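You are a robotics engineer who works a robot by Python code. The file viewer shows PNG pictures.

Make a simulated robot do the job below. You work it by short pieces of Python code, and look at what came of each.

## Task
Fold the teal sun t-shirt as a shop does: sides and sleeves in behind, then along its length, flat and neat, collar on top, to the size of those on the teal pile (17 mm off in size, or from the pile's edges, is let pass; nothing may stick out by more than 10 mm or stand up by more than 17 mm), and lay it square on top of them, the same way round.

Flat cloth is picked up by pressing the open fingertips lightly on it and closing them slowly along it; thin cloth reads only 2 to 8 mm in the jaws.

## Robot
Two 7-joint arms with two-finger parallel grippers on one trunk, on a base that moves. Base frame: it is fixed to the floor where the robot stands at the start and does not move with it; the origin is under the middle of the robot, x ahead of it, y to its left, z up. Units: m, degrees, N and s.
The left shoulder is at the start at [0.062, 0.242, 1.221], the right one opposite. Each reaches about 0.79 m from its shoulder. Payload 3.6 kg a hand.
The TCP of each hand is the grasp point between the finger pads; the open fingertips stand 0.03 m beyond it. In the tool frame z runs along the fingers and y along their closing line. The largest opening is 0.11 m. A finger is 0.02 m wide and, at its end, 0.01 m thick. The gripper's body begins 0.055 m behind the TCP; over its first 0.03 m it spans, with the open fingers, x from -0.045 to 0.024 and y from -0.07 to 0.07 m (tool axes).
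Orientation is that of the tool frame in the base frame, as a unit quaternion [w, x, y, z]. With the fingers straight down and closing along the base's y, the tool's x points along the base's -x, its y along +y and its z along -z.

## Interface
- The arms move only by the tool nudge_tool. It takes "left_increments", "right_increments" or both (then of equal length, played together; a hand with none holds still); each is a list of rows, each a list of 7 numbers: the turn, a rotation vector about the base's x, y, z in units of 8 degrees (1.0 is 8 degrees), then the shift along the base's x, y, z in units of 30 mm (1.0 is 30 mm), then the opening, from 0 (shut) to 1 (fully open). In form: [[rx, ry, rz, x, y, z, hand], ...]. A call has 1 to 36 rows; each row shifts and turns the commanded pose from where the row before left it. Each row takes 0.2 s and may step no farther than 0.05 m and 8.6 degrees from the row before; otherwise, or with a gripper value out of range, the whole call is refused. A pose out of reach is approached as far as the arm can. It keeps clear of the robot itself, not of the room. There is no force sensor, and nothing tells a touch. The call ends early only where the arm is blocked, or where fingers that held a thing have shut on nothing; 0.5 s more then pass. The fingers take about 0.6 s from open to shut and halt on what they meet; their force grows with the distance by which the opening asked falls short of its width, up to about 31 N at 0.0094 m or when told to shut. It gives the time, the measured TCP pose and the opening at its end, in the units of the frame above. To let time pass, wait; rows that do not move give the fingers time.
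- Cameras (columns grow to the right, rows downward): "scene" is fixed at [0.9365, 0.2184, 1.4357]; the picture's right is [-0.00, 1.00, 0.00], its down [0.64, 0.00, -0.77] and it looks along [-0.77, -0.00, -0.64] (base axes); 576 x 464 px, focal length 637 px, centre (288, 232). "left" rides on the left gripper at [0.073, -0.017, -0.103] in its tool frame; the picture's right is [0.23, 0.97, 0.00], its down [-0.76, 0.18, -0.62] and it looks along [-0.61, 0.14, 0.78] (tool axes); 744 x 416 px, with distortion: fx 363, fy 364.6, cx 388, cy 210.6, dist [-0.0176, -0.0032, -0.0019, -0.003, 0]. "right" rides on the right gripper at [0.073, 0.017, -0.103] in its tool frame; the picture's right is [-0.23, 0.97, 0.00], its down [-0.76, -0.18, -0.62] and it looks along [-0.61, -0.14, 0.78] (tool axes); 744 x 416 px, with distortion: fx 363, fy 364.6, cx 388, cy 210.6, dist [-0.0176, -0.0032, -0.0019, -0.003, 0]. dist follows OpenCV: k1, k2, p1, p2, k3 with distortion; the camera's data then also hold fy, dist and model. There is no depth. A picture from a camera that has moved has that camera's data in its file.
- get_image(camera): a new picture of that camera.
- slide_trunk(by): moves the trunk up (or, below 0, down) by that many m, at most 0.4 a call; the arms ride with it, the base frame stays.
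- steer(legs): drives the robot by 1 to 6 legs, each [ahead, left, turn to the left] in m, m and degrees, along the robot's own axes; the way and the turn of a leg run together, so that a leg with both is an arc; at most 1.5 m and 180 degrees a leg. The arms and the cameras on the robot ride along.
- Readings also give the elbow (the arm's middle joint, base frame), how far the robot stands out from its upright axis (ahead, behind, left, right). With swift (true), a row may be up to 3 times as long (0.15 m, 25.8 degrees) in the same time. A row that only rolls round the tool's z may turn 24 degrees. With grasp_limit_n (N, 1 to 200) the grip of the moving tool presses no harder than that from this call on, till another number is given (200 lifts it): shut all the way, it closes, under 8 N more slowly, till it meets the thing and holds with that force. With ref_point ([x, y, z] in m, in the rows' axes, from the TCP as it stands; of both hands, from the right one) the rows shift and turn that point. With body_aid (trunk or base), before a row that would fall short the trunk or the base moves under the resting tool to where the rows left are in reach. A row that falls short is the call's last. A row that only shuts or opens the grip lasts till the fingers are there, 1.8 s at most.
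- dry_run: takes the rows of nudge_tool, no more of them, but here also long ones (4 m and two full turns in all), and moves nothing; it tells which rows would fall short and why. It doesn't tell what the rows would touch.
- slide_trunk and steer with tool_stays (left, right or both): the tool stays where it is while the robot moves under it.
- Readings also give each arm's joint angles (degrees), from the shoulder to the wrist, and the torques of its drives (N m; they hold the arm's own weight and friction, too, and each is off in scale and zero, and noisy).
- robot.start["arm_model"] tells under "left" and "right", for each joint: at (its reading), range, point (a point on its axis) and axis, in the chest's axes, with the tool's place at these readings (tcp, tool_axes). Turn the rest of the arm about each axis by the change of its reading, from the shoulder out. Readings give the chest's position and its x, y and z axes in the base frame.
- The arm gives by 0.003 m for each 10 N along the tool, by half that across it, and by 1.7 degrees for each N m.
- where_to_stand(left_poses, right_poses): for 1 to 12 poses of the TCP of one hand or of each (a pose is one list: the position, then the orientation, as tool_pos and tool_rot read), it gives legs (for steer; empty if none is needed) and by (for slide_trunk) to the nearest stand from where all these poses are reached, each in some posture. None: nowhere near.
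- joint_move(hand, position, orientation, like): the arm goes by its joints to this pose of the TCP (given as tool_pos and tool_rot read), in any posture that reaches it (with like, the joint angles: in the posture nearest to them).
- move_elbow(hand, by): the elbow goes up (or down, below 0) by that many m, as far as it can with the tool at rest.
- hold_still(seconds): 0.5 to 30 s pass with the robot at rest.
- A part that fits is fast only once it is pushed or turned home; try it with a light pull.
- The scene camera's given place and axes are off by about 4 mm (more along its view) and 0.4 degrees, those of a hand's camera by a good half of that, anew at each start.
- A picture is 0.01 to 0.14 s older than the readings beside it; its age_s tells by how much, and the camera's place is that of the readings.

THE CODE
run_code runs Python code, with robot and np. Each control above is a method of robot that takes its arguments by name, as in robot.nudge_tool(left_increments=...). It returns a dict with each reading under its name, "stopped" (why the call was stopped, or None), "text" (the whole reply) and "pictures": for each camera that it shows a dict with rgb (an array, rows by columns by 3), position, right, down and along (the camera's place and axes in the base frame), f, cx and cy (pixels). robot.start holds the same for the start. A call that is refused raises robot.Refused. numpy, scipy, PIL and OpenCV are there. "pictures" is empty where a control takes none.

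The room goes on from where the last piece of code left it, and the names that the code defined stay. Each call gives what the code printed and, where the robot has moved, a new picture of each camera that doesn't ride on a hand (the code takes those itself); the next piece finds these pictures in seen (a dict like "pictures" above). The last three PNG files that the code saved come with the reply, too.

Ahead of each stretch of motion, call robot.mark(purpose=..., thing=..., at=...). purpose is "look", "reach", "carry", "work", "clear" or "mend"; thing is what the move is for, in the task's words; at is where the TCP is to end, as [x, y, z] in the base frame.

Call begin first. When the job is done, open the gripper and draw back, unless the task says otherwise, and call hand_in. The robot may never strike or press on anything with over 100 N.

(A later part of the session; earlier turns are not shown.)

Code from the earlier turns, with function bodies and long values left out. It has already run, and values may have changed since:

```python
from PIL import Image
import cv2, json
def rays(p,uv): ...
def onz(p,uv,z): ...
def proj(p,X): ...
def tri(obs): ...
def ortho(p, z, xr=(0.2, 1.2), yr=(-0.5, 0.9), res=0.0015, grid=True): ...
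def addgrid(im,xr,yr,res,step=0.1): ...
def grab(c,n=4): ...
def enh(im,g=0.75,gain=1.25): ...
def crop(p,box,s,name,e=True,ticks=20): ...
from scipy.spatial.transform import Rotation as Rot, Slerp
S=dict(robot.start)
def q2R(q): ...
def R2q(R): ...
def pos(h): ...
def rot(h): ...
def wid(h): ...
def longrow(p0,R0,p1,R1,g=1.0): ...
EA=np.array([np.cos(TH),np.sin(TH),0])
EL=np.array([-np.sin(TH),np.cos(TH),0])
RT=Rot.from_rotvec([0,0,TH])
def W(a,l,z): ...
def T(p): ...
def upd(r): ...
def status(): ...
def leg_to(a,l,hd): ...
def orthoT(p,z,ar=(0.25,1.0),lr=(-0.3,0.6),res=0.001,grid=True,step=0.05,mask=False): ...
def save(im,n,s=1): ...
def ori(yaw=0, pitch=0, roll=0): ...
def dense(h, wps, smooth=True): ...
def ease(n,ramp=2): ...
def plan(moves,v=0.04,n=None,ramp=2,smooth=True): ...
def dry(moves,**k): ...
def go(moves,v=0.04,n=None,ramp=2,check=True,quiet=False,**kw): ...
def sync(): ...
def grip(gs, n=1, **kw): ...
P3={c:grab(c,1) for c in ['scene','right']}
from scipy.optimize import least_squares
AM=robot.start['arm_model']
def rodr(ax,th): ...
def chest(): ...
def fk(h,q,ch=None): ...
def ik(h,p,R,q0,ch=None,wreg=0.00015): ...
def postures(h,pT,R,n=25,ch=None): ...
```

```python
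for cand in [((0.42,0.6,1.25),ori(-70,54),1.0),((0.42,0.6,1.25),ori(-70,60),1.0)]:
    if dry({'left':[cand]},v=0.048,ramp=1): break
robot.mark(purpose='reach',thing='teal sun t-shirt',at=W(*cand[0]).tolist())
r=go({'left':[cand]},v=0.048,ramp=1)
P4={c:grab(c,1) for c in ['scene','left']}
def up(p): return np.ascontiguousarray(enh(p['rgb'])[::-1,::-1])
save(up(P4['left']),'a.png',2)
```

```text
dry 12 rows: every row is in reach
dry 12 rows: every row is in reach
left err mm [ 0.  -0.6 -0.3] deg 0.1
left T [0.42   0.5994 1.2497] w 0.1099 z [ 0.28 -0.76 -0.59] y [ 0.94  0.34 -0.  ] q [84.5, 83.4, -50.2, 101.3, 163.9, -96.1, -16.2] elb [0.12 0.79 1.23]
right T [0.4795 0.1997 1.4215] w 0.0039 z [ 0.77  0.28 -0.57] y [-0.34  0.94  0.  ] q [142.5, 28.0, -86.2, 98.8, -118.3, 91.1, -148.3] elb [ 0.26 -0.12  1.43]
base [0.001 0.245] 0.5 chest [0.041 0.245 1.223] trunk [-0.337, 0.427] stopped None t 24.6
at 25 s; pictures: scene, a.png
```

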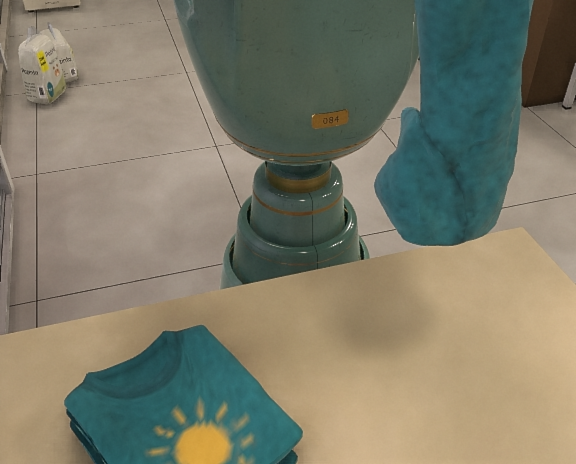

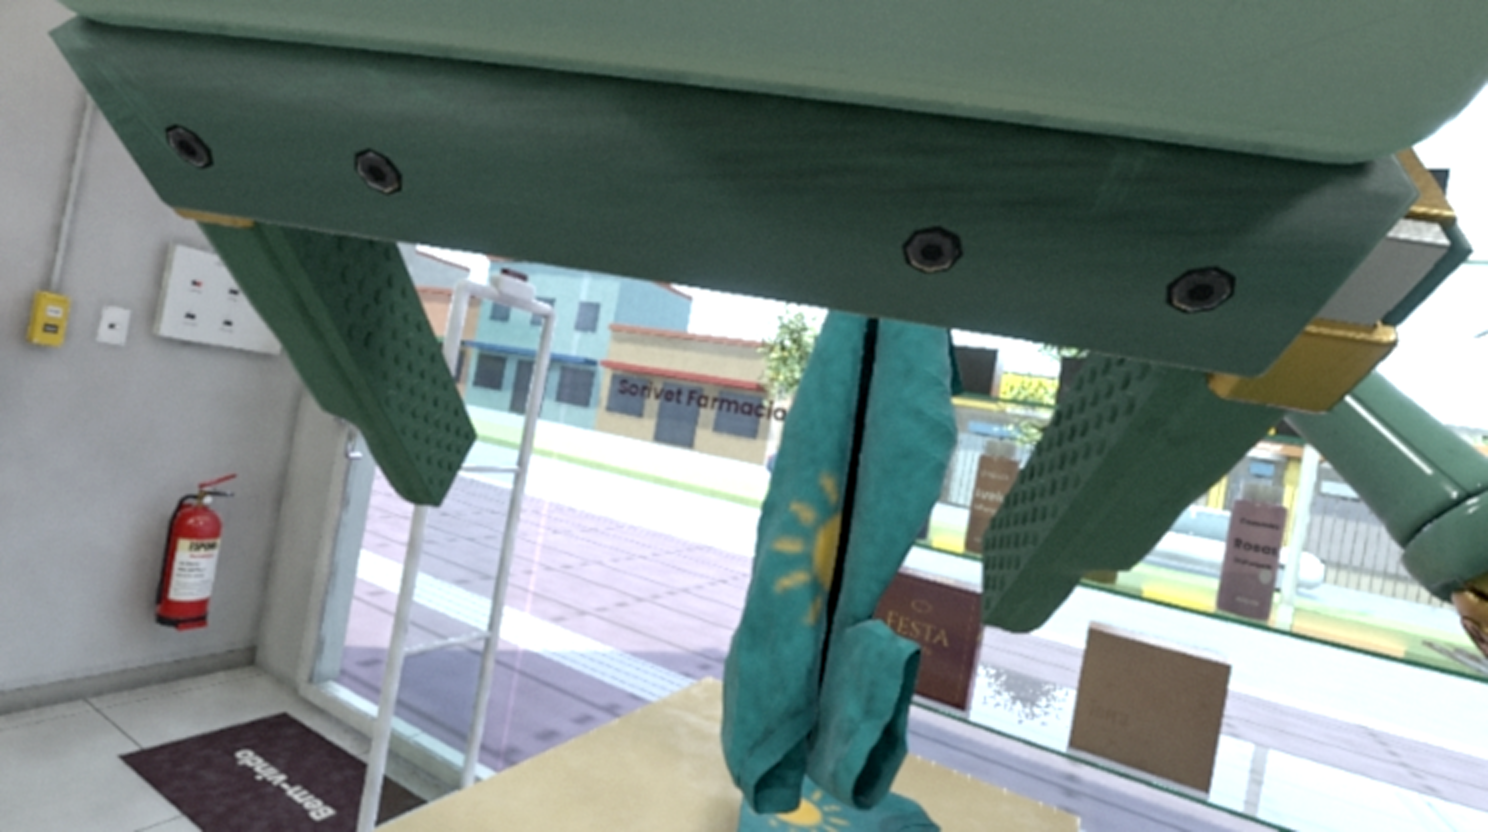

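```python
def cropu(p,box,s,name,ticks=20):
    x0,y0,x1,y1=box
    im=enh(cv2.resize(p['rgb'][y0:y1,x0:x1],None,fx=s,fy=s,interpolation=cv2.INTER_CUBIC))
    im=np.ascontiguousarray(im[::-1,::-1]);H,Wd=im.shape[:2]
    for u in range(-(-x0//ticks)*ticks,x1,ticks):
        c=Wd-int((u-x0+0.5)*s);cv2.line(im,(c,0),(c,8),(255,0,0),1);cv2.putText(im,str(u),(c+2,18),0,0.4,(255,0,0),1)
    for v in range(-(-y0//ticks)*ticks,y1,ticks):
        r=H-int((v-y0+0.5)*s);cv2.line(im,(0,r),(8,r),(255,0,0),1);cv2.putText(im,str(v),(10,r+4),0,0.4,(255,0,0),1)
    Image.fromarray(im).save(name)
P4={c:grab(c,3) for c in ['scene','left']}
cropu(P4['left'],(240,0,410,270),4,'a.png')
cropu(P4['left'],(270,0,400,130),8,'b.png')
def onl(p,uv,l):
    d=rays(p,uv);t=(l-p['position']@EL)/(d@EL);return T(p['position']+d*t[:,None])
def ona(p,uv,a):
    d=rays(p,uv);t=(a-p['position']@EA)/(d@EA);return T(p['position']+d*t[:,None])
print(onl(P4['left'],[(355,10),(310,12),(285,90),(305,105),(382,50),(265,220),(330,258),(270,250)],0.22).round(3))
print(ona(P4['scene'],[(410,107),(375,185),(440,245),(500,215),(455,170),(530,0),(418,0)],0.52).round(3))
```

```text
[[0.516 0.22  1.005]
 [0.457 0.22  1.032]
 [0.444 0.22  1.138]
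 [0.472 0.22  1.149]
 [0.566 0.22  1.042]
 [0.447 0.22  1.308]
 [0.546 0.22  1.35 ]
 [0.46  0.22  1.347]]
[[0.52  0.177 1.165]
 [0.52  0.151 1.088]
 [0.52  0.235 0.993]
 [0.52  0.3   1.018]
 [0.52  0.234 1.088]
 [0.52  0.273 1.248]
 [0.52  0.171 1.258]]
at 26 s; pictures: a.png, b.png
```

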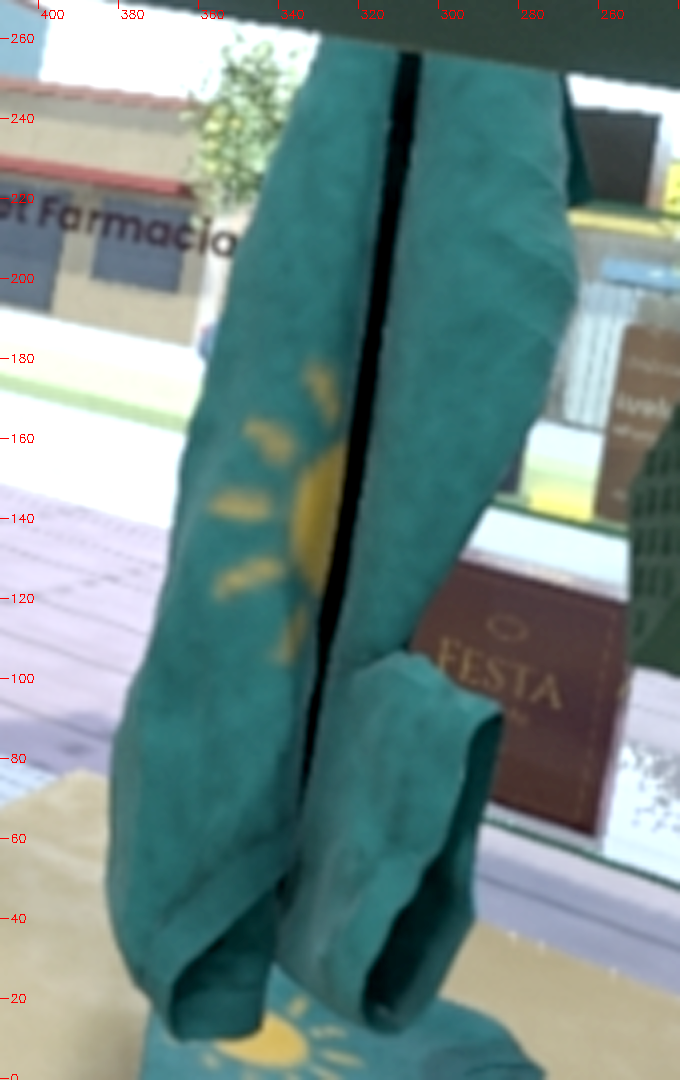

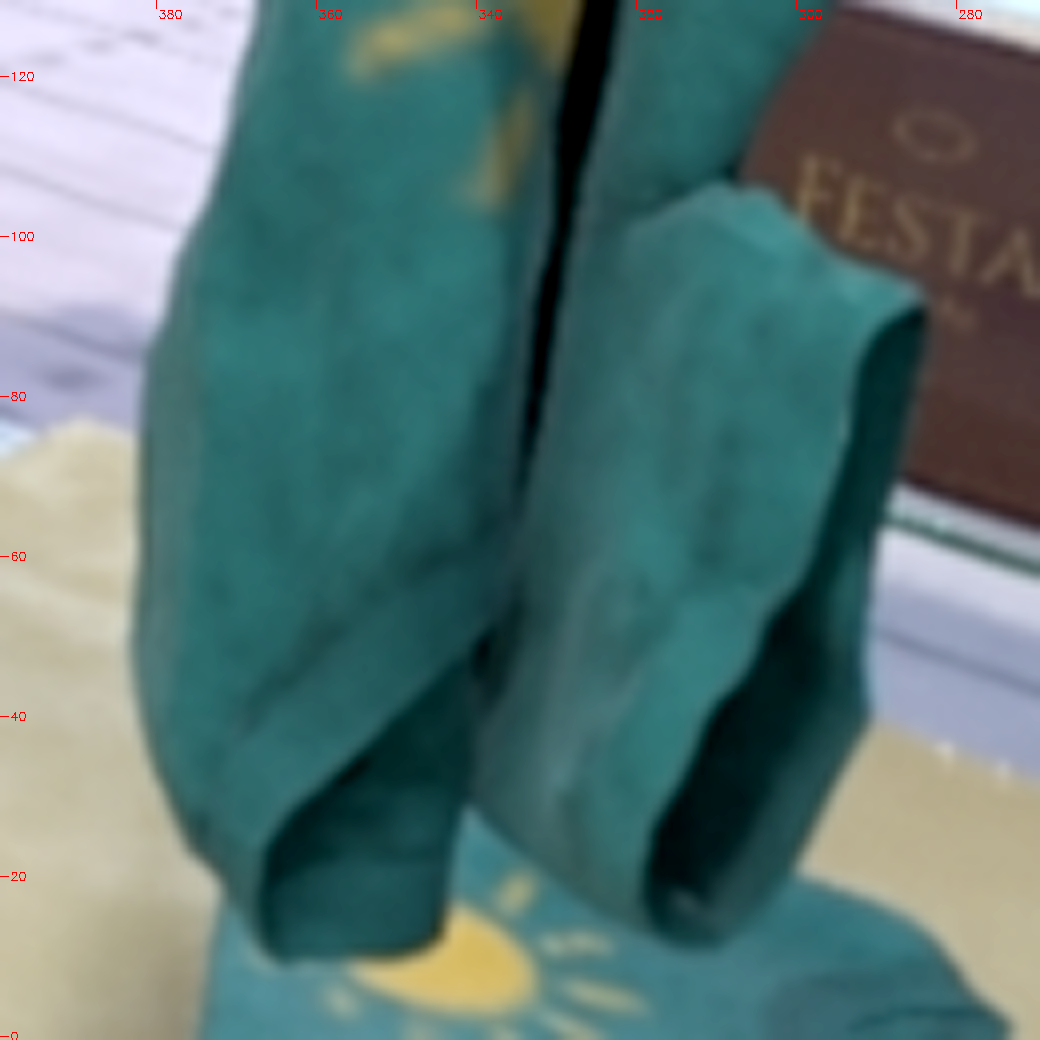

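```python
for o in [[(P4['scene'],(500,213)),(P4['left'],(365,14))],[(P4['scene'],(465,241)),(P4['left'],(373,23))],[(P4['scene'],(485,232)),(P4['left'],(368,15))]]:
    X,e=tri(o);print(T(X).round(3),e)
for l in [0.2,0.24,0.28,0.32]:
    print(l,onl(P4['left'],[(365,12),(375,25),(383,50),(343,13)],l).round(3).tolist())
for a in [0.50,0.52,0.54,0.56]:
    print(a,ona(P4['scene'],[(405,235),(440,245),(465,241),(485,232),(500,213)],a).round(3).tolist())
for yaw in [-70,-90]:
  for pit in [100,115,130]:
    for z in [1.03,1.13]:
        print(yaw,pit,z,end=' ');dry({'left':[((0.5,0.38,z),ori(yaw,pit),0.6),((0.53,0.27,z),ori(yaw,pit),0.6)]})
```

```text
[0.518 0.289 1.032] [array([-8.1, -7.5]), array([ 8.9, -2.4])]
[0.542 0.242 1.019] [array([-3.9, -3.6]), array([ 3.7, -1. ])]
[0.53  0.267 1.021] [array([-8.1, -7.5]), array([ 8.4, -2.2])]
0.2 [[0.538, 0.2, 0.992], [0.557, 0.2, 1.003], [0.576, 0.2, 1.033], [0.506, 0.2, 1.006]]
0.24 [[0.524, 0.24, 1.012], [0.541, 0.24, 1.023], [0.559, 0.24, 1.05], [0.495, 0.24, 1.025]]
0.28 [[0.51, 0.28, 1.032], [0.526, 0.28, 1.042], [0.543, 0.28, 1.067], [0.483, 0.28, 1.044]]
0.32 [[0.496, 0.32, 1.053], [0.511, 0.32, 1.061], [0.526, 0.32, 1.084], [0.472, 0.32, 1.064]]
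0.5 [[0.5, 0.203, 0.998], [0.5, 0.248, 0.972], [0.5, 0.28, 0.97], [0.5, 0.303, 0.978], [0.5, 0.316, 1.002]]
0.52 [[0.52, 0.191, 1.017], [0.52, 0.235, 0.993], [0.52, 0.265, 0.991], [0.52, 0.287, 0.998], [0.52, 0.3, 1.021]]
0.54 [[0.54, 0.179, 1.036], [0.54, 0.221, 1.013], [0.54, 0.249, 1.011], [0.54, 0.271, 1.018], [0.54, 0.283, 1.04]]
0.56 [[0.56, 0.168, 1.055], [0.56, 0.207, 1.033], [0.56, 0.234, 1.031], [0.56, 0.255, 1.038], [0.56, 0.266, 1.059]]
-70 100 1.03 dry 13 rows: every row is in reach
-70 100 1.13 dry 12 rows: every row is in reach
-70 115 1.03 dry 14 rows: every row is in reach
-70 115 1.13 dry 14 rows: every row is in reach
-70 130 1.03 dry 16 rows: every row is in reach
-70 130 1.13 dry 16 rows: every row is in reach
-90 100 1.03 dry 13 rows: every row is in reach
-90 100 1.13 dry 13 rows: every row is in reach
-90 115 1.03 dry 15 rows: every row is in reach
-90 115 1.13 dry 15 rows: every row is in reach
-90 130 1.03 dry 17 rows: every row is in reach
-90 130 1.13 dry 17 rows: every row is in reach
at 26 s; pictures: scene
```

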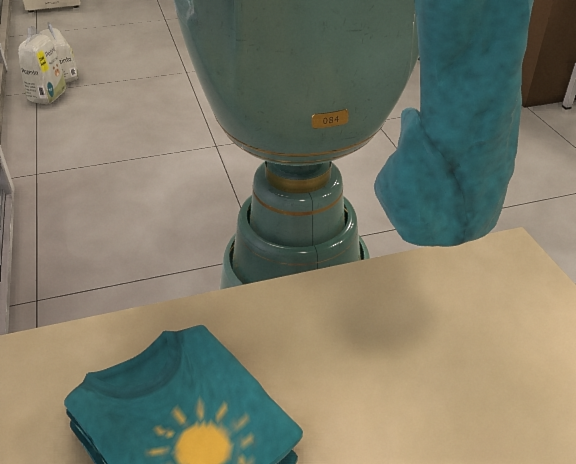

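```python
def axz(R): return (RT.inv()*R).as_matrix()[:,2]
Rg=ori(-75,120)
tg=np.array([0.53,0.255,1.125]);pre=tg-0.11*axz(Rg);print(pre)
q=S['left_joint angles']
for t in np.linspace(0,1,6)[1:]:
    Rm=Slerp([0,1],Rot.concatenate([rot('left'),Rg]))(t)
    q,e,ea=ik('left',pos('left')*(1-t)+W(*pre)*t,Rm,q);print(q.round(0),round(e,4),T(fk('left',q)[2][[3,5]]).round(2).tolist())
robot.mark(purpose='reach',thing='shoulder of the teal sun t-shirt',at=W(*pre).tolist())
r=go({'left':[(pre,Rg,0.6)],'right':[((0.48,0.2,1.53),)]},v=0.046)
robot.hold_still(seconds=0.5)
P5={c:grab(c,1) for c in ['scene','left']}
save(up(P5['left']),'a.png',2);save(enh(P5['scene']['rgb']),'b.png',2)
```

```text
[0.50534417 0.34701679 1.07      ]
[ 62.  83. -40. 108. 163. -72. -35.] 0.0001 [[0.11, 0.79, 1.21], [0.38, 0.71, 1.29]]
[ 44.  75. -31. 111. 163. -56. -51.] 0.0 [[0.13, 0.78, 1.16], [0.4, 0.68, 1.21]]
[ 35.  60. -29. 109. 163. -50. -64.] 0.0 [[0.16, 0.75, 1.09], [0.42, 0.63, 1.13]]
[ 30.  42. -26. 102. 163. -53. -75.] 0.0 [[0.17, 0.68, 1.01], [0.44, 0.57, 1.05]]
[ 27.  20. -21.  87. 163. -66. -80.] 0.0 [[0.19, 0.58, 0.95], [0.46, 0.51, 0.97]]
dry 11 rows: every row is in reach
left err mm [-0.1 -1.7 -0.2] deg 0.2
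right err mm [-0.2 -0.5  0.7] deg 0.2
left T [0.5053 0.3453 1.0698] w 0.0651 z [ 0.23 -0.84  0.5 ] y [ 0.97  0.26 -0.  ] q [24.2, 11.3, -10.1, 88.0, 151.7, -73.6, -69.4] elb [0.18 0.54 0.94]
right T [0.4798 0.1995 1.5307] w 0.0039 z [ 0.77  0.28 -0.57] y [-0.34  0.94 -0.  ] q [151.4, 18.8, -85.9, 72.5, -111.0, 98.4, -168.0] elb [ 0.24 -0.07  1.47]
base [0.001 0.245] 0.5 chest [0.041 0.244 1.223] trunk [-0.337, 0.427] stopped None t 29.0
at 29 s; pictures: scene, a.png, b.png
```

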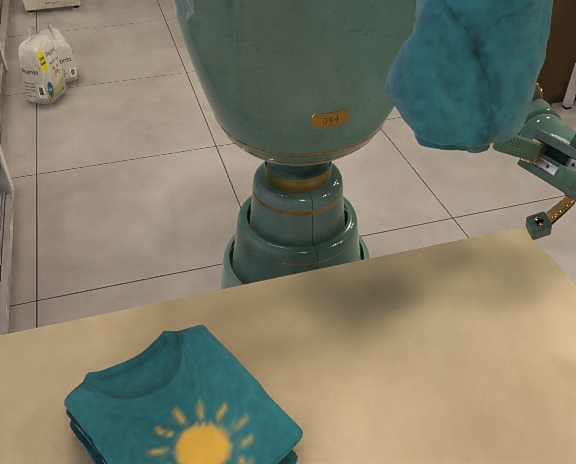

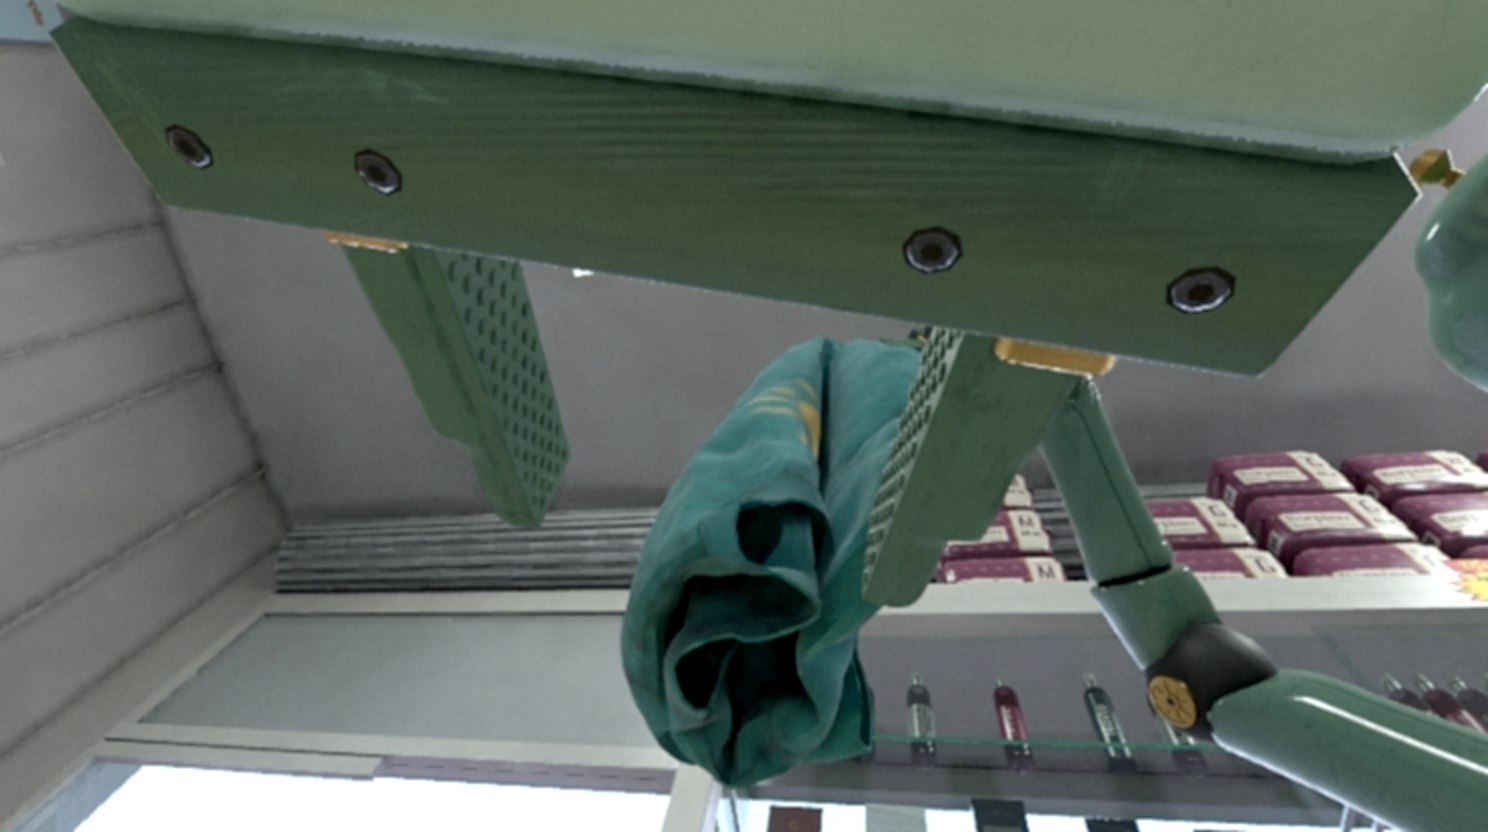

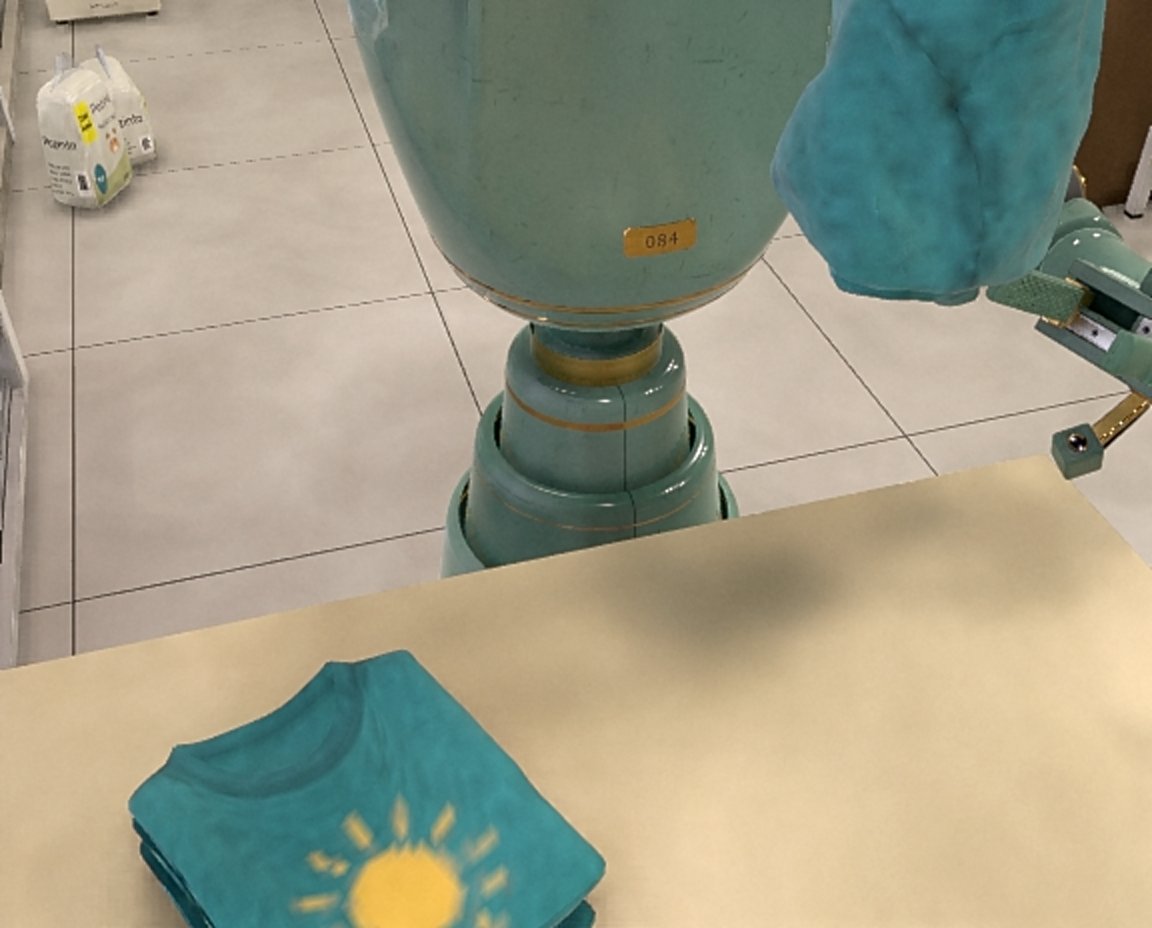

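```python
P5={c:grab(c,1) for c in ['scene','left']}
def gam(p,g=0.7):
    q=dict(p);q['rgb']=(255*(p['rgb']/255.)**g).astype(np.uint8);return q
cropu(gam(P5['left']),(280,10,450,260),4,'a.png')
crop(P5['scene'],(370,0,576,200),5,'b.png')
pl=grab('left',4)
cropu(gam(pl),(295,15,445,185),7,'c.png')
```

```text
at 29 s; pictures: a.png, b.png, c.png
```

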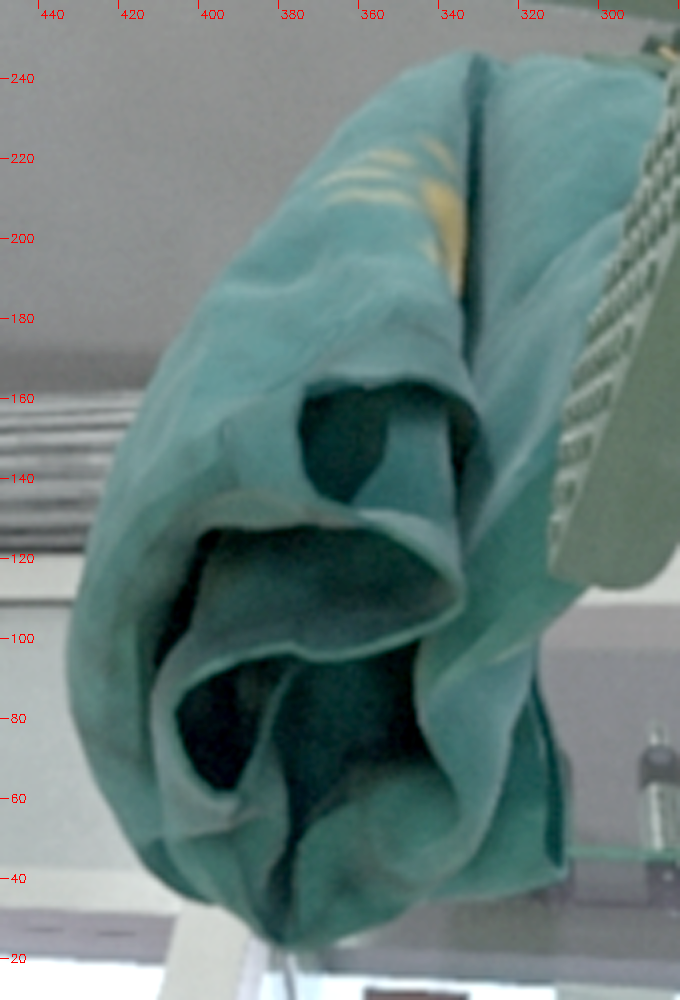

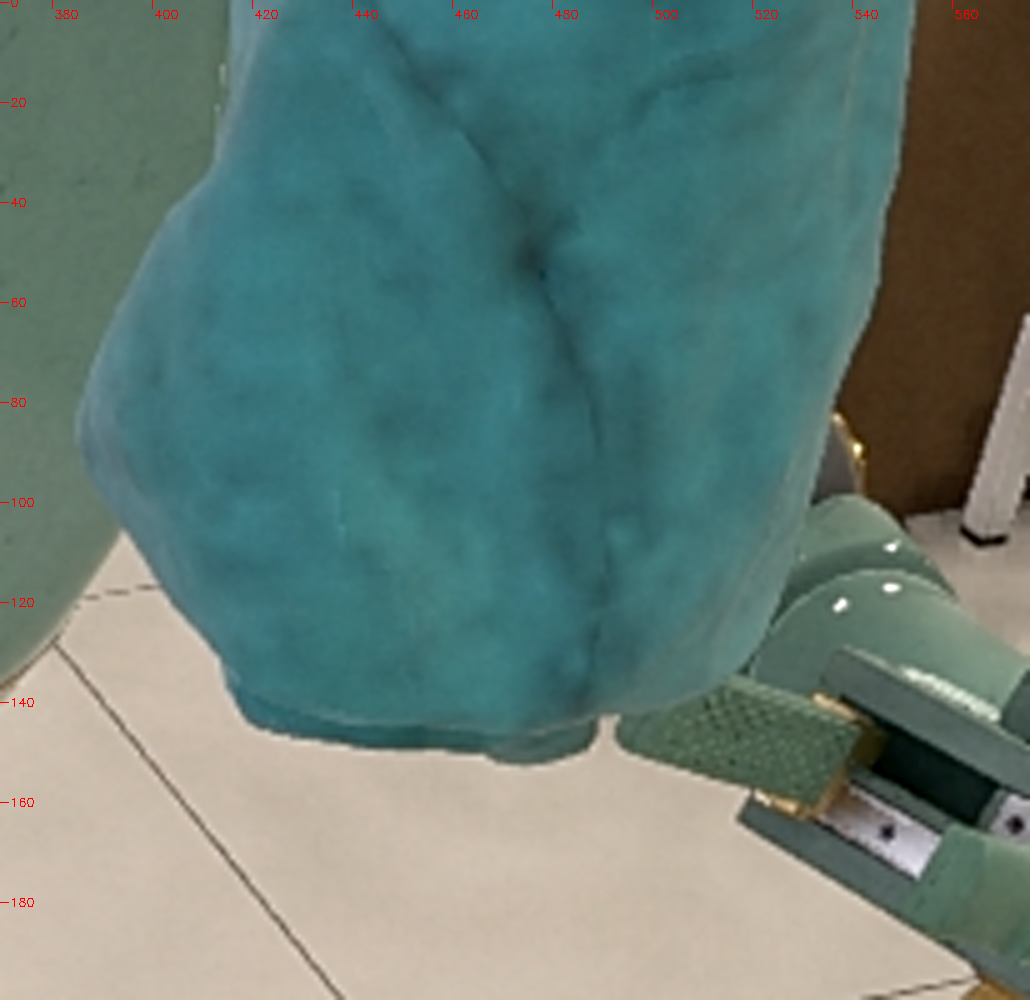

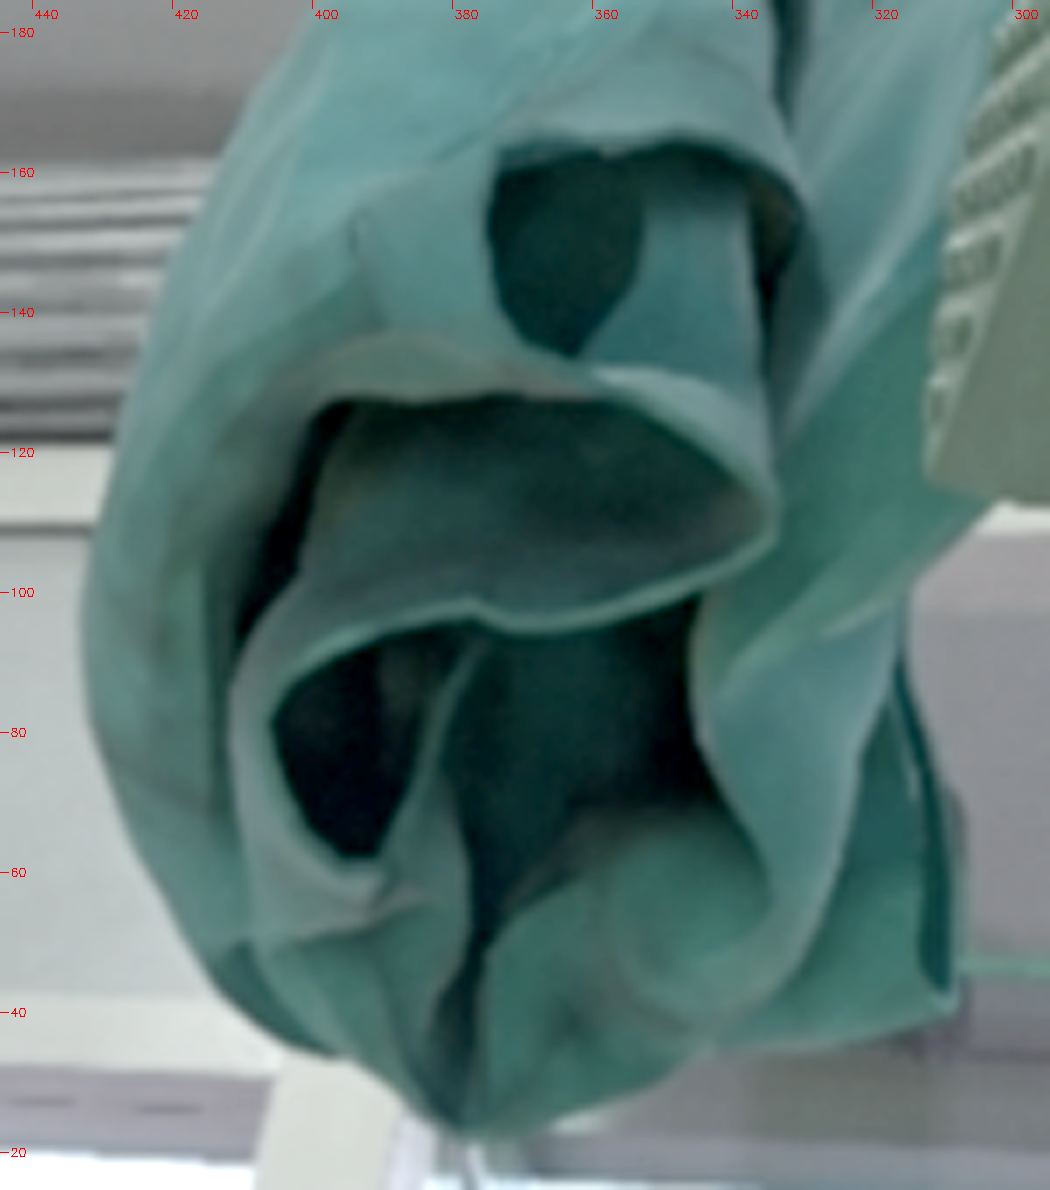

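```python
for o in [[(P5['scene'],(488,143)),(pl,(416,72))],[(P5['scene'],(488,143)),(pl,(420,73))],[(P5['scene'],(515,135)),(pl,(405,125))],[(P5['scene'],(478,152)),(pl,(340,103))],[(P5['scene'],(420,146)),(pl,(390,57))],[(P5['scene'],(420,146)),(pl,(380,24))]]:
    X,e=tri(o);print(T(X).round(3),e)
names=['neck','cav','shmid','shseam','backfold','collar in','slvtop','apex']
uv=[(392,132),(372,112),(414,105),(418,73),(334,112),(407,85),(410,45),(380,22)]
for z in [1.11,1.13,1.15]:
    print(z,{n:T(onz(pl,u,z))[0,:2].round(3).tolist() for n,u in zip(names,uv)})
for a in [0.50,0.52,0.54,0.56]:
    print(a,ona(P5['scene'],[(420,146),(478,152),(488,143),(515,135),(525,120)],a).round(3).tolist())
Rl=rot('left');tips=[pos('left')+Rl.apply([0,s*0.0326,0.03]) for s in (-1,1)]
print(T(np.array(tips)).round(3),proj(P5['scene'],np.array(tips))[0],proj(pl,np.array(tips))[0])
```

```text
[0.554 0.237 1.136] [array([-2.8,  1.8]), array([0.4, 4.5])]
[0.558 0.234 1.14 ] [array([-2.4,  1.5]), array([0.3, 3.7])]
[0.537 0.278 1.13 ] [array([-0.4,  0.1]), array([0.3, 0.6])]
[0.494 0.282 1.089] [array([ 7.5, -4.3]), array([ -3.7, -19.1])]
[0.549 0.185 1.155] [array([ 12.2, -12.7]), array([  2.1, -21.1])]
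[0.538 0.184 1.14 ] [array([ 3. , -4.1]), array([ 1.2, -6.8])]
1.11 {'neck': [0.523, 0.294], 'cav': [0.514, 0.282], 'shmid': [0.537, 0.278], 'shseam': [0.543, 0.257], 'backfold': [0.495, 0.282], 'collar in': [0.536, 0.265], 'slvtop': [0.542, 0.237], 'apex': [0.527, 0.221]}
1.13 {'neck': [0.529, 0.282], 'cav': [0.519, 0.268], 'shmid': [0.546, 0.263], 'shseam': [0.552, 0.239], 'backfold': [0.497, 0.268], 'collar in': [0.544, 0.249], 'slvtop': [0.551, 0.217], 'apex': [0.534, 0.199]}
1.15 {'neck': [0.535, 0.269], 'cav': [0.524, 0.254], 'shmid': [0.554, 0.249], 'shseam': [0.561, 0.222], 'backfold': [0.5, 0.254], 'collar in': [0.551, 0.233], 'slvtop': [0.56, 0.197], 'apex': [0.54, 0.177]}
0.5 [[0.5, 0.204, 1.109], [0.5, 0.27, 1.09], [0.5, 0.28, 1.098], [0.5, 0.309, 1.102], [0.5, 0.316, 1.118]]
0.52 [[0.52, 0.192, 1.123], [0.52, 0.256, 1.105], [0.52, 0.264, 1.113], [0.52, 0.293, 1.117], [0.52, 0.299, 1.132]]
0.54 [[0.54, 0.181, 1.137], [0.54, 0.241, 1.12], [0.54, 0.249, 1.128], [0.54, 0.276, 1.131], [0.54, 0.283, 1.146]]
0.56 [[0.56, 0.169, 1.151], [0.56, 0.226, 1.135], [0.56, 0.234, 1.142], [0.56, 0.26, 1.146], [0.56, 0.266, 1.16]]
[[0.481 0.312 1.085]
 [0.544 0.329 1.085]] [[503.12712022 139.76479169]
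 [553.46664391 170.19989027]] [[310.22470544 136.98701697]
 [463.21005024 168.95014124]]
at 29 s; pictures: none, as the robot has not moved
```

```python
Rg=ori(-72,152)
tg=np.array([0.537,0.275,1.128]);pre=tg-0.05*axz(Rg);print(pre)
q,e,ea=ik('left',W(*pre),Rg,S['left_joint angles']);print(q.round(0),round(e,4),T(fk('left',q)[2][[3,4,5]]).round(2).tolist())
robot.mark(purpose='reach',thing='shoulder of the teal sun t-shirt',at=W(*tg).tolist())
r=go({'left':[(pre,Rg,0.33)]},v=0.045,ramp=1)
P6={c:grab(c,2) for c in ['scene','left']}
def overlay(p,h,extra=(),pose=None,w=None):
    q=dict(p);im=p['rgb'].copy()
    P_,R_=pose or (pos(h),rot(h));w=w or wid(h)
    for s in(-1,1):
        c=np.array([P_+R_.apply([x,s*(w/2+t),0.03]) for x,t in[(-.01,0),(.01,0),(.01,.01),(-.01,.01)]])
        cv2.polylines(im,[np.round(proj(p,c)[0]*16).astype(np.int32)],True,(255,0,255),1,cv2.LINE_AA,4)
    for e in extra:
        u=proj(p,W(*e))[0][0];cv2.circle(im,(int(round(u[0])),int(round(u[1]))),1,(255,0,0),-1)
    q['rgb']=im;return q
cropu(overlay(gam(P6['left']),'left',[tg],(W(*tg),Rg)),(250,0,520,270),4,'a.png')
crop(overlay(P6['scene'],'left',[tg]),(370,40,576,280),4,'b.png')
```

```text
[0.52974627 0.2973247  1.08385262]
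[  33.  -20.   13.   60.  163. -105.  -74.] 0.0001 [[0.22, 0.39, 0.97], [0.31, 0.38, 0.93], [0.5, 0.38, 0.92]]
dry 6 rows: left hand would fall short: row 6 (row 6: the arm would meet the robot's body; short by 0.006 m and 3.0 degrees; another posture of the arm reaches the last pose; with body_aid the robot looks for a place from which the rows are in reach)
Traceback (most recent call last):
  File "code21", line 6, in <module>
    r=go({'left':[(pre,Rg,0.33)]},v=0.045,ramp=1)
  File "code7", line 56, in go
    if check and not dry(moves,v=v,n=n,ramp=ramp): raise RuntimeError('not in reach')
                                                   ^^^^^^^^^^^^^^^^^^^^^^^^^^^^^^^^^^
RuntimeError: not in reach
at 29 s; pictures: scene
```

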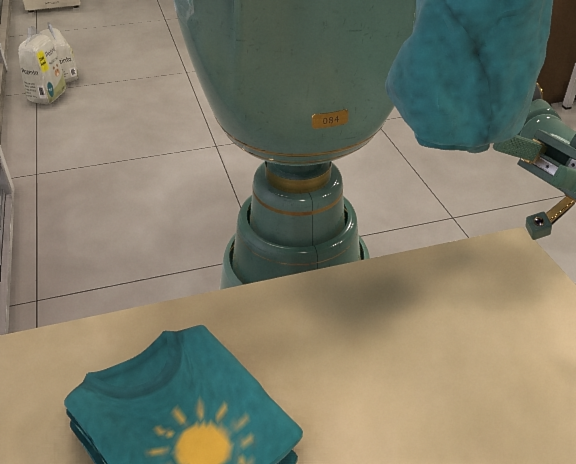

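```python
def overlay(p,h,extra=(),pose=None,w=None):
    q=dict(p);im=p['rgb'].copy()
    P_,R_=pose or (pos(h),rot(h));w=w or wid(h)
    for s in(-1,1):
        c=np.array([P_+R_.apply([x,s*(w/2+t),0.03]) for x,t in[(-.01,0),(.01,0),(.01,.01),(-.01,.01)]])
        cv2.polylines(im,[np.round(proj(p,c)[0]*16).astype(np.int32)],True,(255,0,255),1,cv2.LINE_AA,4)
    for e in extra:
        u=proj(p,W(*e))[0][0];cv2.circle(im,(int(round(u[0])),int(round(u[1]))),1,(255,0,0),-1)
    q['rgb']=im;return q
for pit in [146,142,138,134]:
    Rg=ori(-74,pit);pre=tg-0.05*axz(Rg)
    if dry({'left':[(pre,Rg,0.33),(tg,Rg,0.33)]},v=0.045,ramp=1): break
print(pit,pre)
robot.mark(purpose='reach',thing='shoulder of the teal sun t-shirt',at=W(*tg).tolist())
r=go({'left':[(pre,Rg,0.33)]},v=0.045,ramp=1)
P6={c:grab(c,2) for c in ['scene','left']}
cropu(overlay(gam(P6['left']),'left',[tg],(W(*tg),Rg)),(250,0,520,270),4,'a.png')
crop(overlay(P6['scene'],'left',[tg]),(370,40,576,280),4,'b.png')
```

```text
dry 6 rows: every row is in reach
146 [0.52929328 0.30187654 1.08654812]
dry 5 rows: every row is in reach
left err mm [-0.2 -1.  -0.3] deg 0.1
left T [0.529  0.3008 1.0862] w 0.0361 z [ 0.15 -0.54  0.83] y [ 0.96  0.28 -0.  ] q [31.1, -11.7, 1.0, 65.9, 164.8, -94.4, -77.6] elb [0.21 0.42 0.96]
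right T [0.4798 0.1994 1.5307] w 0.0039 z [ 0.77  0.28 -0.57] y [-0.34  0.94  0.  ] q [151.4, 18.8, -85.9, 72.5, -111.0, 98.4, -168.0] elb [ 0.24 -0.07  1.47]
base [0.001 0.245] 0.5 chest [0.041 0.244 1.223] trunk [-0.337, 0.427] stopped None t 30.9
at 31 s; pictures: scene, a.png, b.png
```

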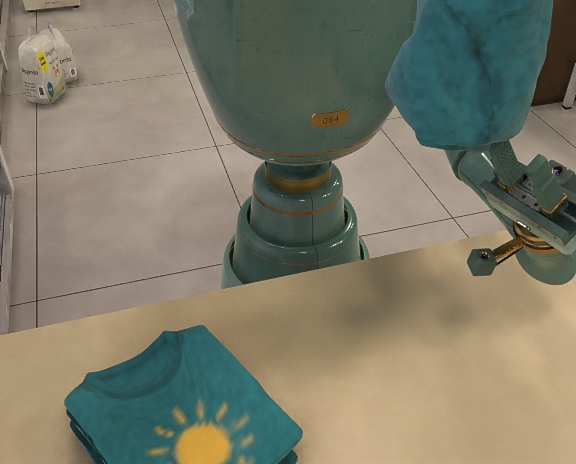

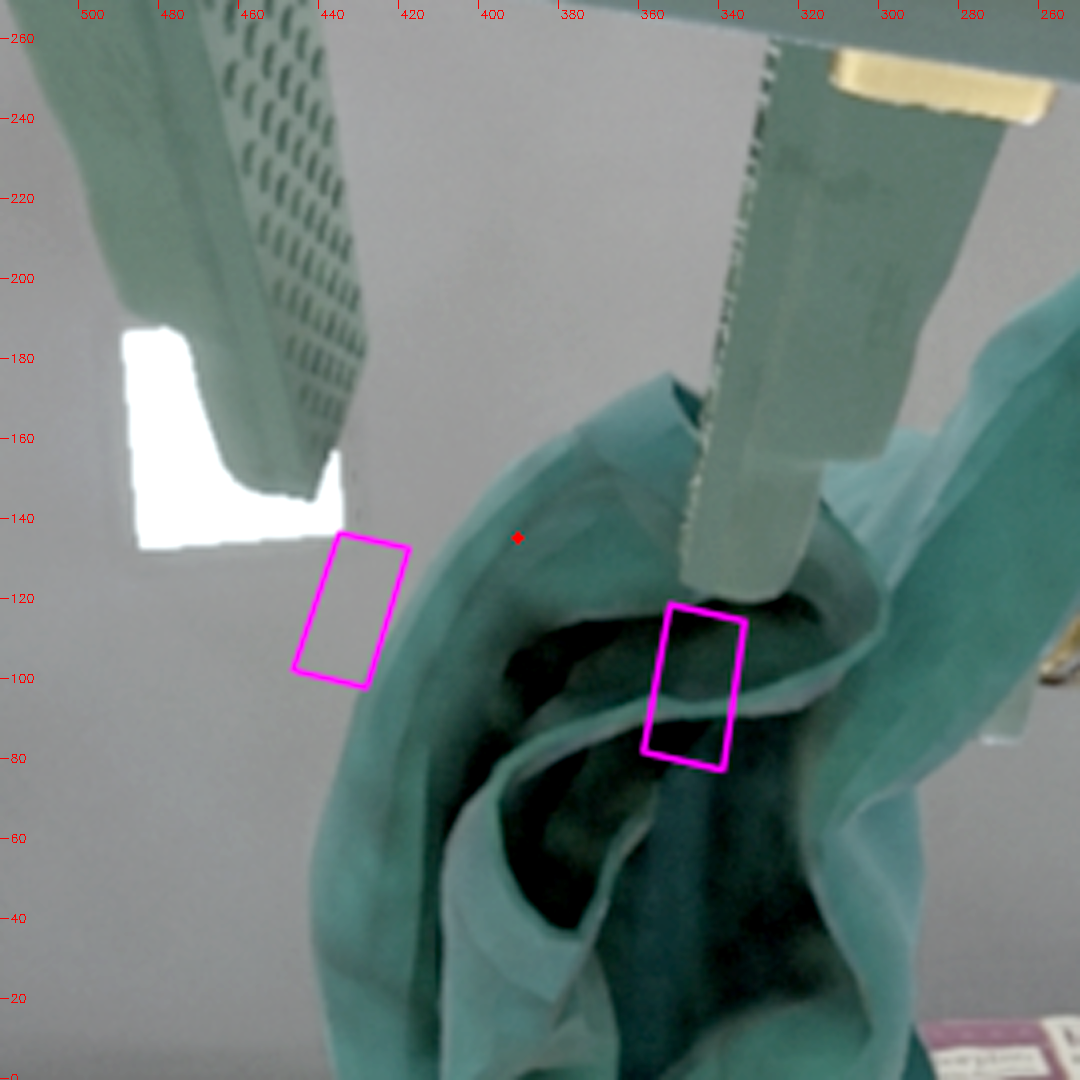

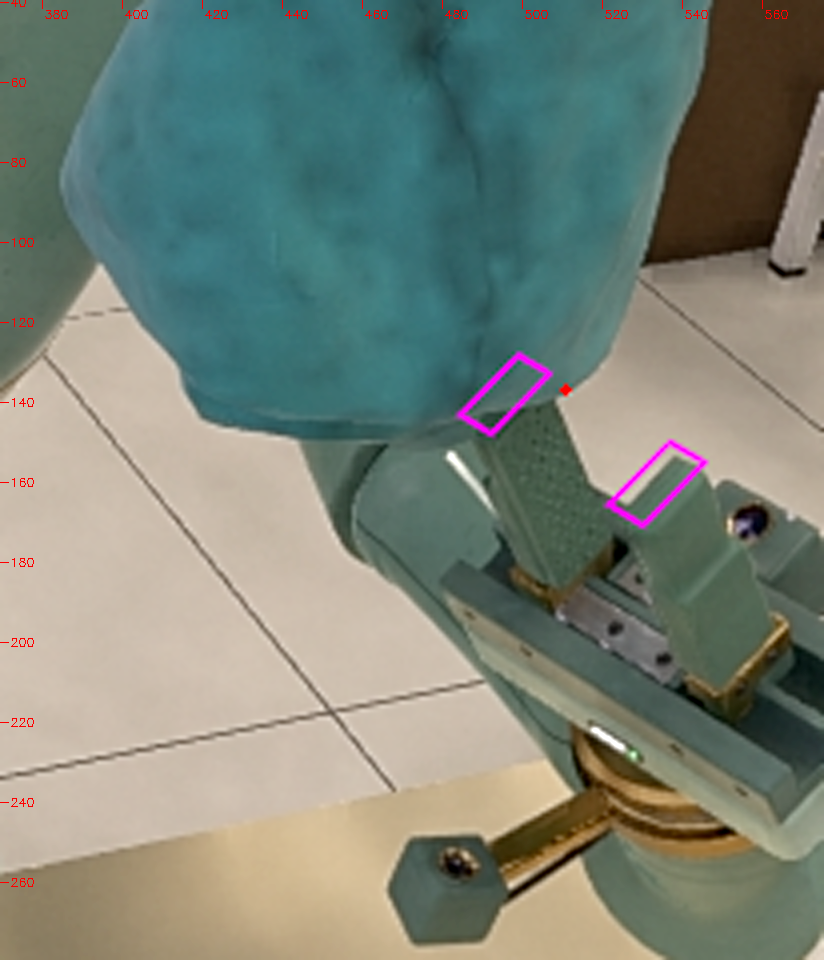

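```python
r=go({'left':[((0.543,0.280,1.129),Rg,0.33)]},v=0.025,ramp=1)
Pa=grab('left',1)
grip({'left':0.0},n=2)
Pb=grab('left',1)
cropu(gam(Pa),(250,0,520,270),3,'a.png');cropu(gam(Pb),(250,0,520,270),3,'b.png')
```

```text
dry 2 rows: every row is in reach
left err mm [-0.3 -1.4  0. ] deg 0.2
left T [0.5427 0.2786 1.129 ] w 0.0361 z [ 0.15 -0.54  0.83] y [ 0.96  0.27 -0.  ] q [34.3, -14.5, 0.3, 68.6, 159.0, -87.0, -77.9] elb [0.22 0.41 0.97]
right T [0.4799 0.1995 1.5306] w 0.0039 z [ 0.77  0.28 -0.57] y [-0.34  0.94 -0.  ] q [151.4, 18.8, -85.9, 72.5, -111.0, 98.4, -168.0] elb [ 0.24 -0.07  1.47]
base [0.001 0.245] 0.5 chest [0.041 0.244 1.223] trunk [-0.337, 0.427] stopped None t 31.9
grip {'left': 0.003} None
at 34 s; pictures: scene, a.png, b.png
```

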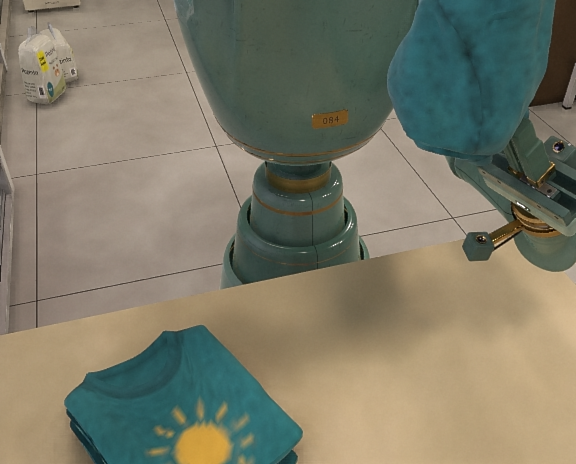

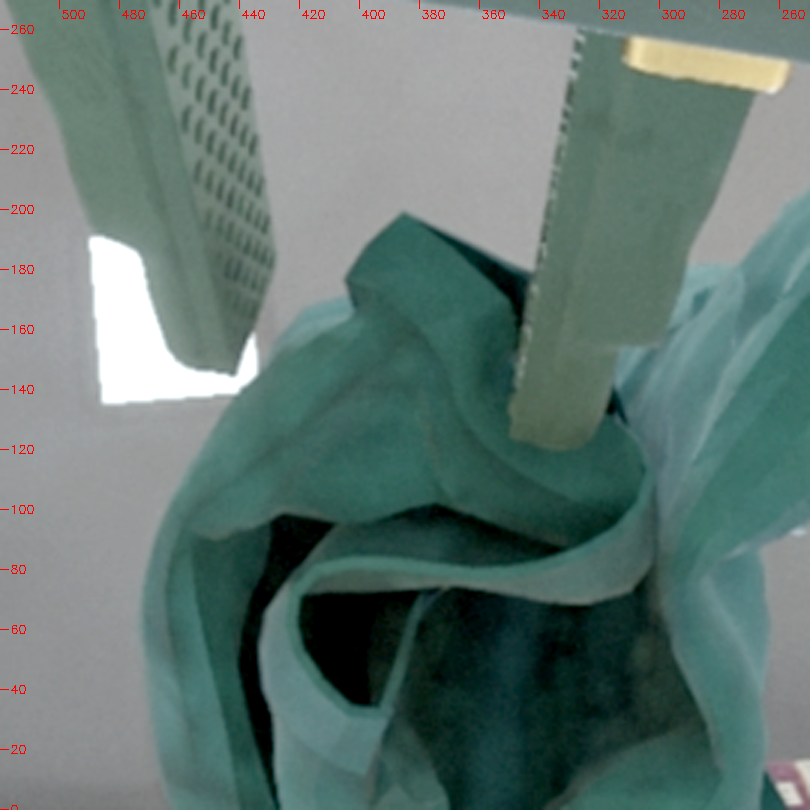

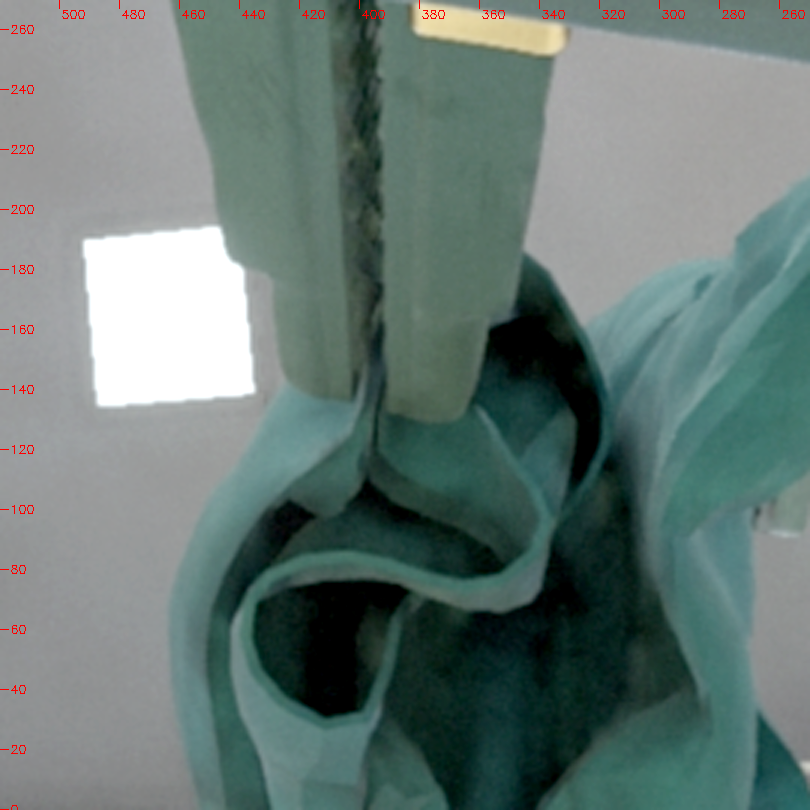

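```python
mv={'left':[((0.53,0.34,1.22),ori(-78,95)),((0.50,0.34,1.34),ori(-85,30))],
    'right':[((0.47,0.09,1.42),ori(15,50)),((0.46,0.06,1.17),ori(15,40))]}
robot.mark(purpose='work',thing='teal sun t-shirt',at=W(0.50,0.34,1.34).tolist())
r=go(mv,v=0.048,ramp=1)
grip({'right':0.8},n=1)
print(wid('left'))
robot.hold_still(seconds=1.0)
P7={c:grab(c,1) for c in ['scene','left','right']}
save(enh(P7['scene']['rgb']),'a.png',2);save(up(P7['right']),'b.png',1.5);save(up(P7['left']),'c.png',1.5)
```

```text
dry 16 rows: every row is in reach
left err mm [-0.6 -0.9 -0.1] deg 0.1
right err mm [-0.3 -0.5  0.7] deg 0.2
left T [0.4994 0.3391 1.3399] w 0.003 z [ 0.04 -0.5  -0.87] y [1.   0.09 0.  ] q [114.4, 24.7, -61.8, 72.2, 157.2, -127.1, 20.2] elb [0.33 0.6  1.32]
right T [0.4597 0.0595 1.1707] w 0.0039 z [ 0.62  0.17 -0.77] y [-0.26  0.97  0.  ] q [123.7, 57.4, -99.0, 132.6, -130.3, 84.9, -138.9] elb [ 0.24 -0.24  1.3 ]
base [0.001 0.245] 0.5 chest [0.041 0.244 1.223] trunk [-0.337, 0.427] stopped None t 38.0
grip {'right': 0.0881} None
0.003
at 41 s; pictures: scene, a.png, b.png, c.png
```

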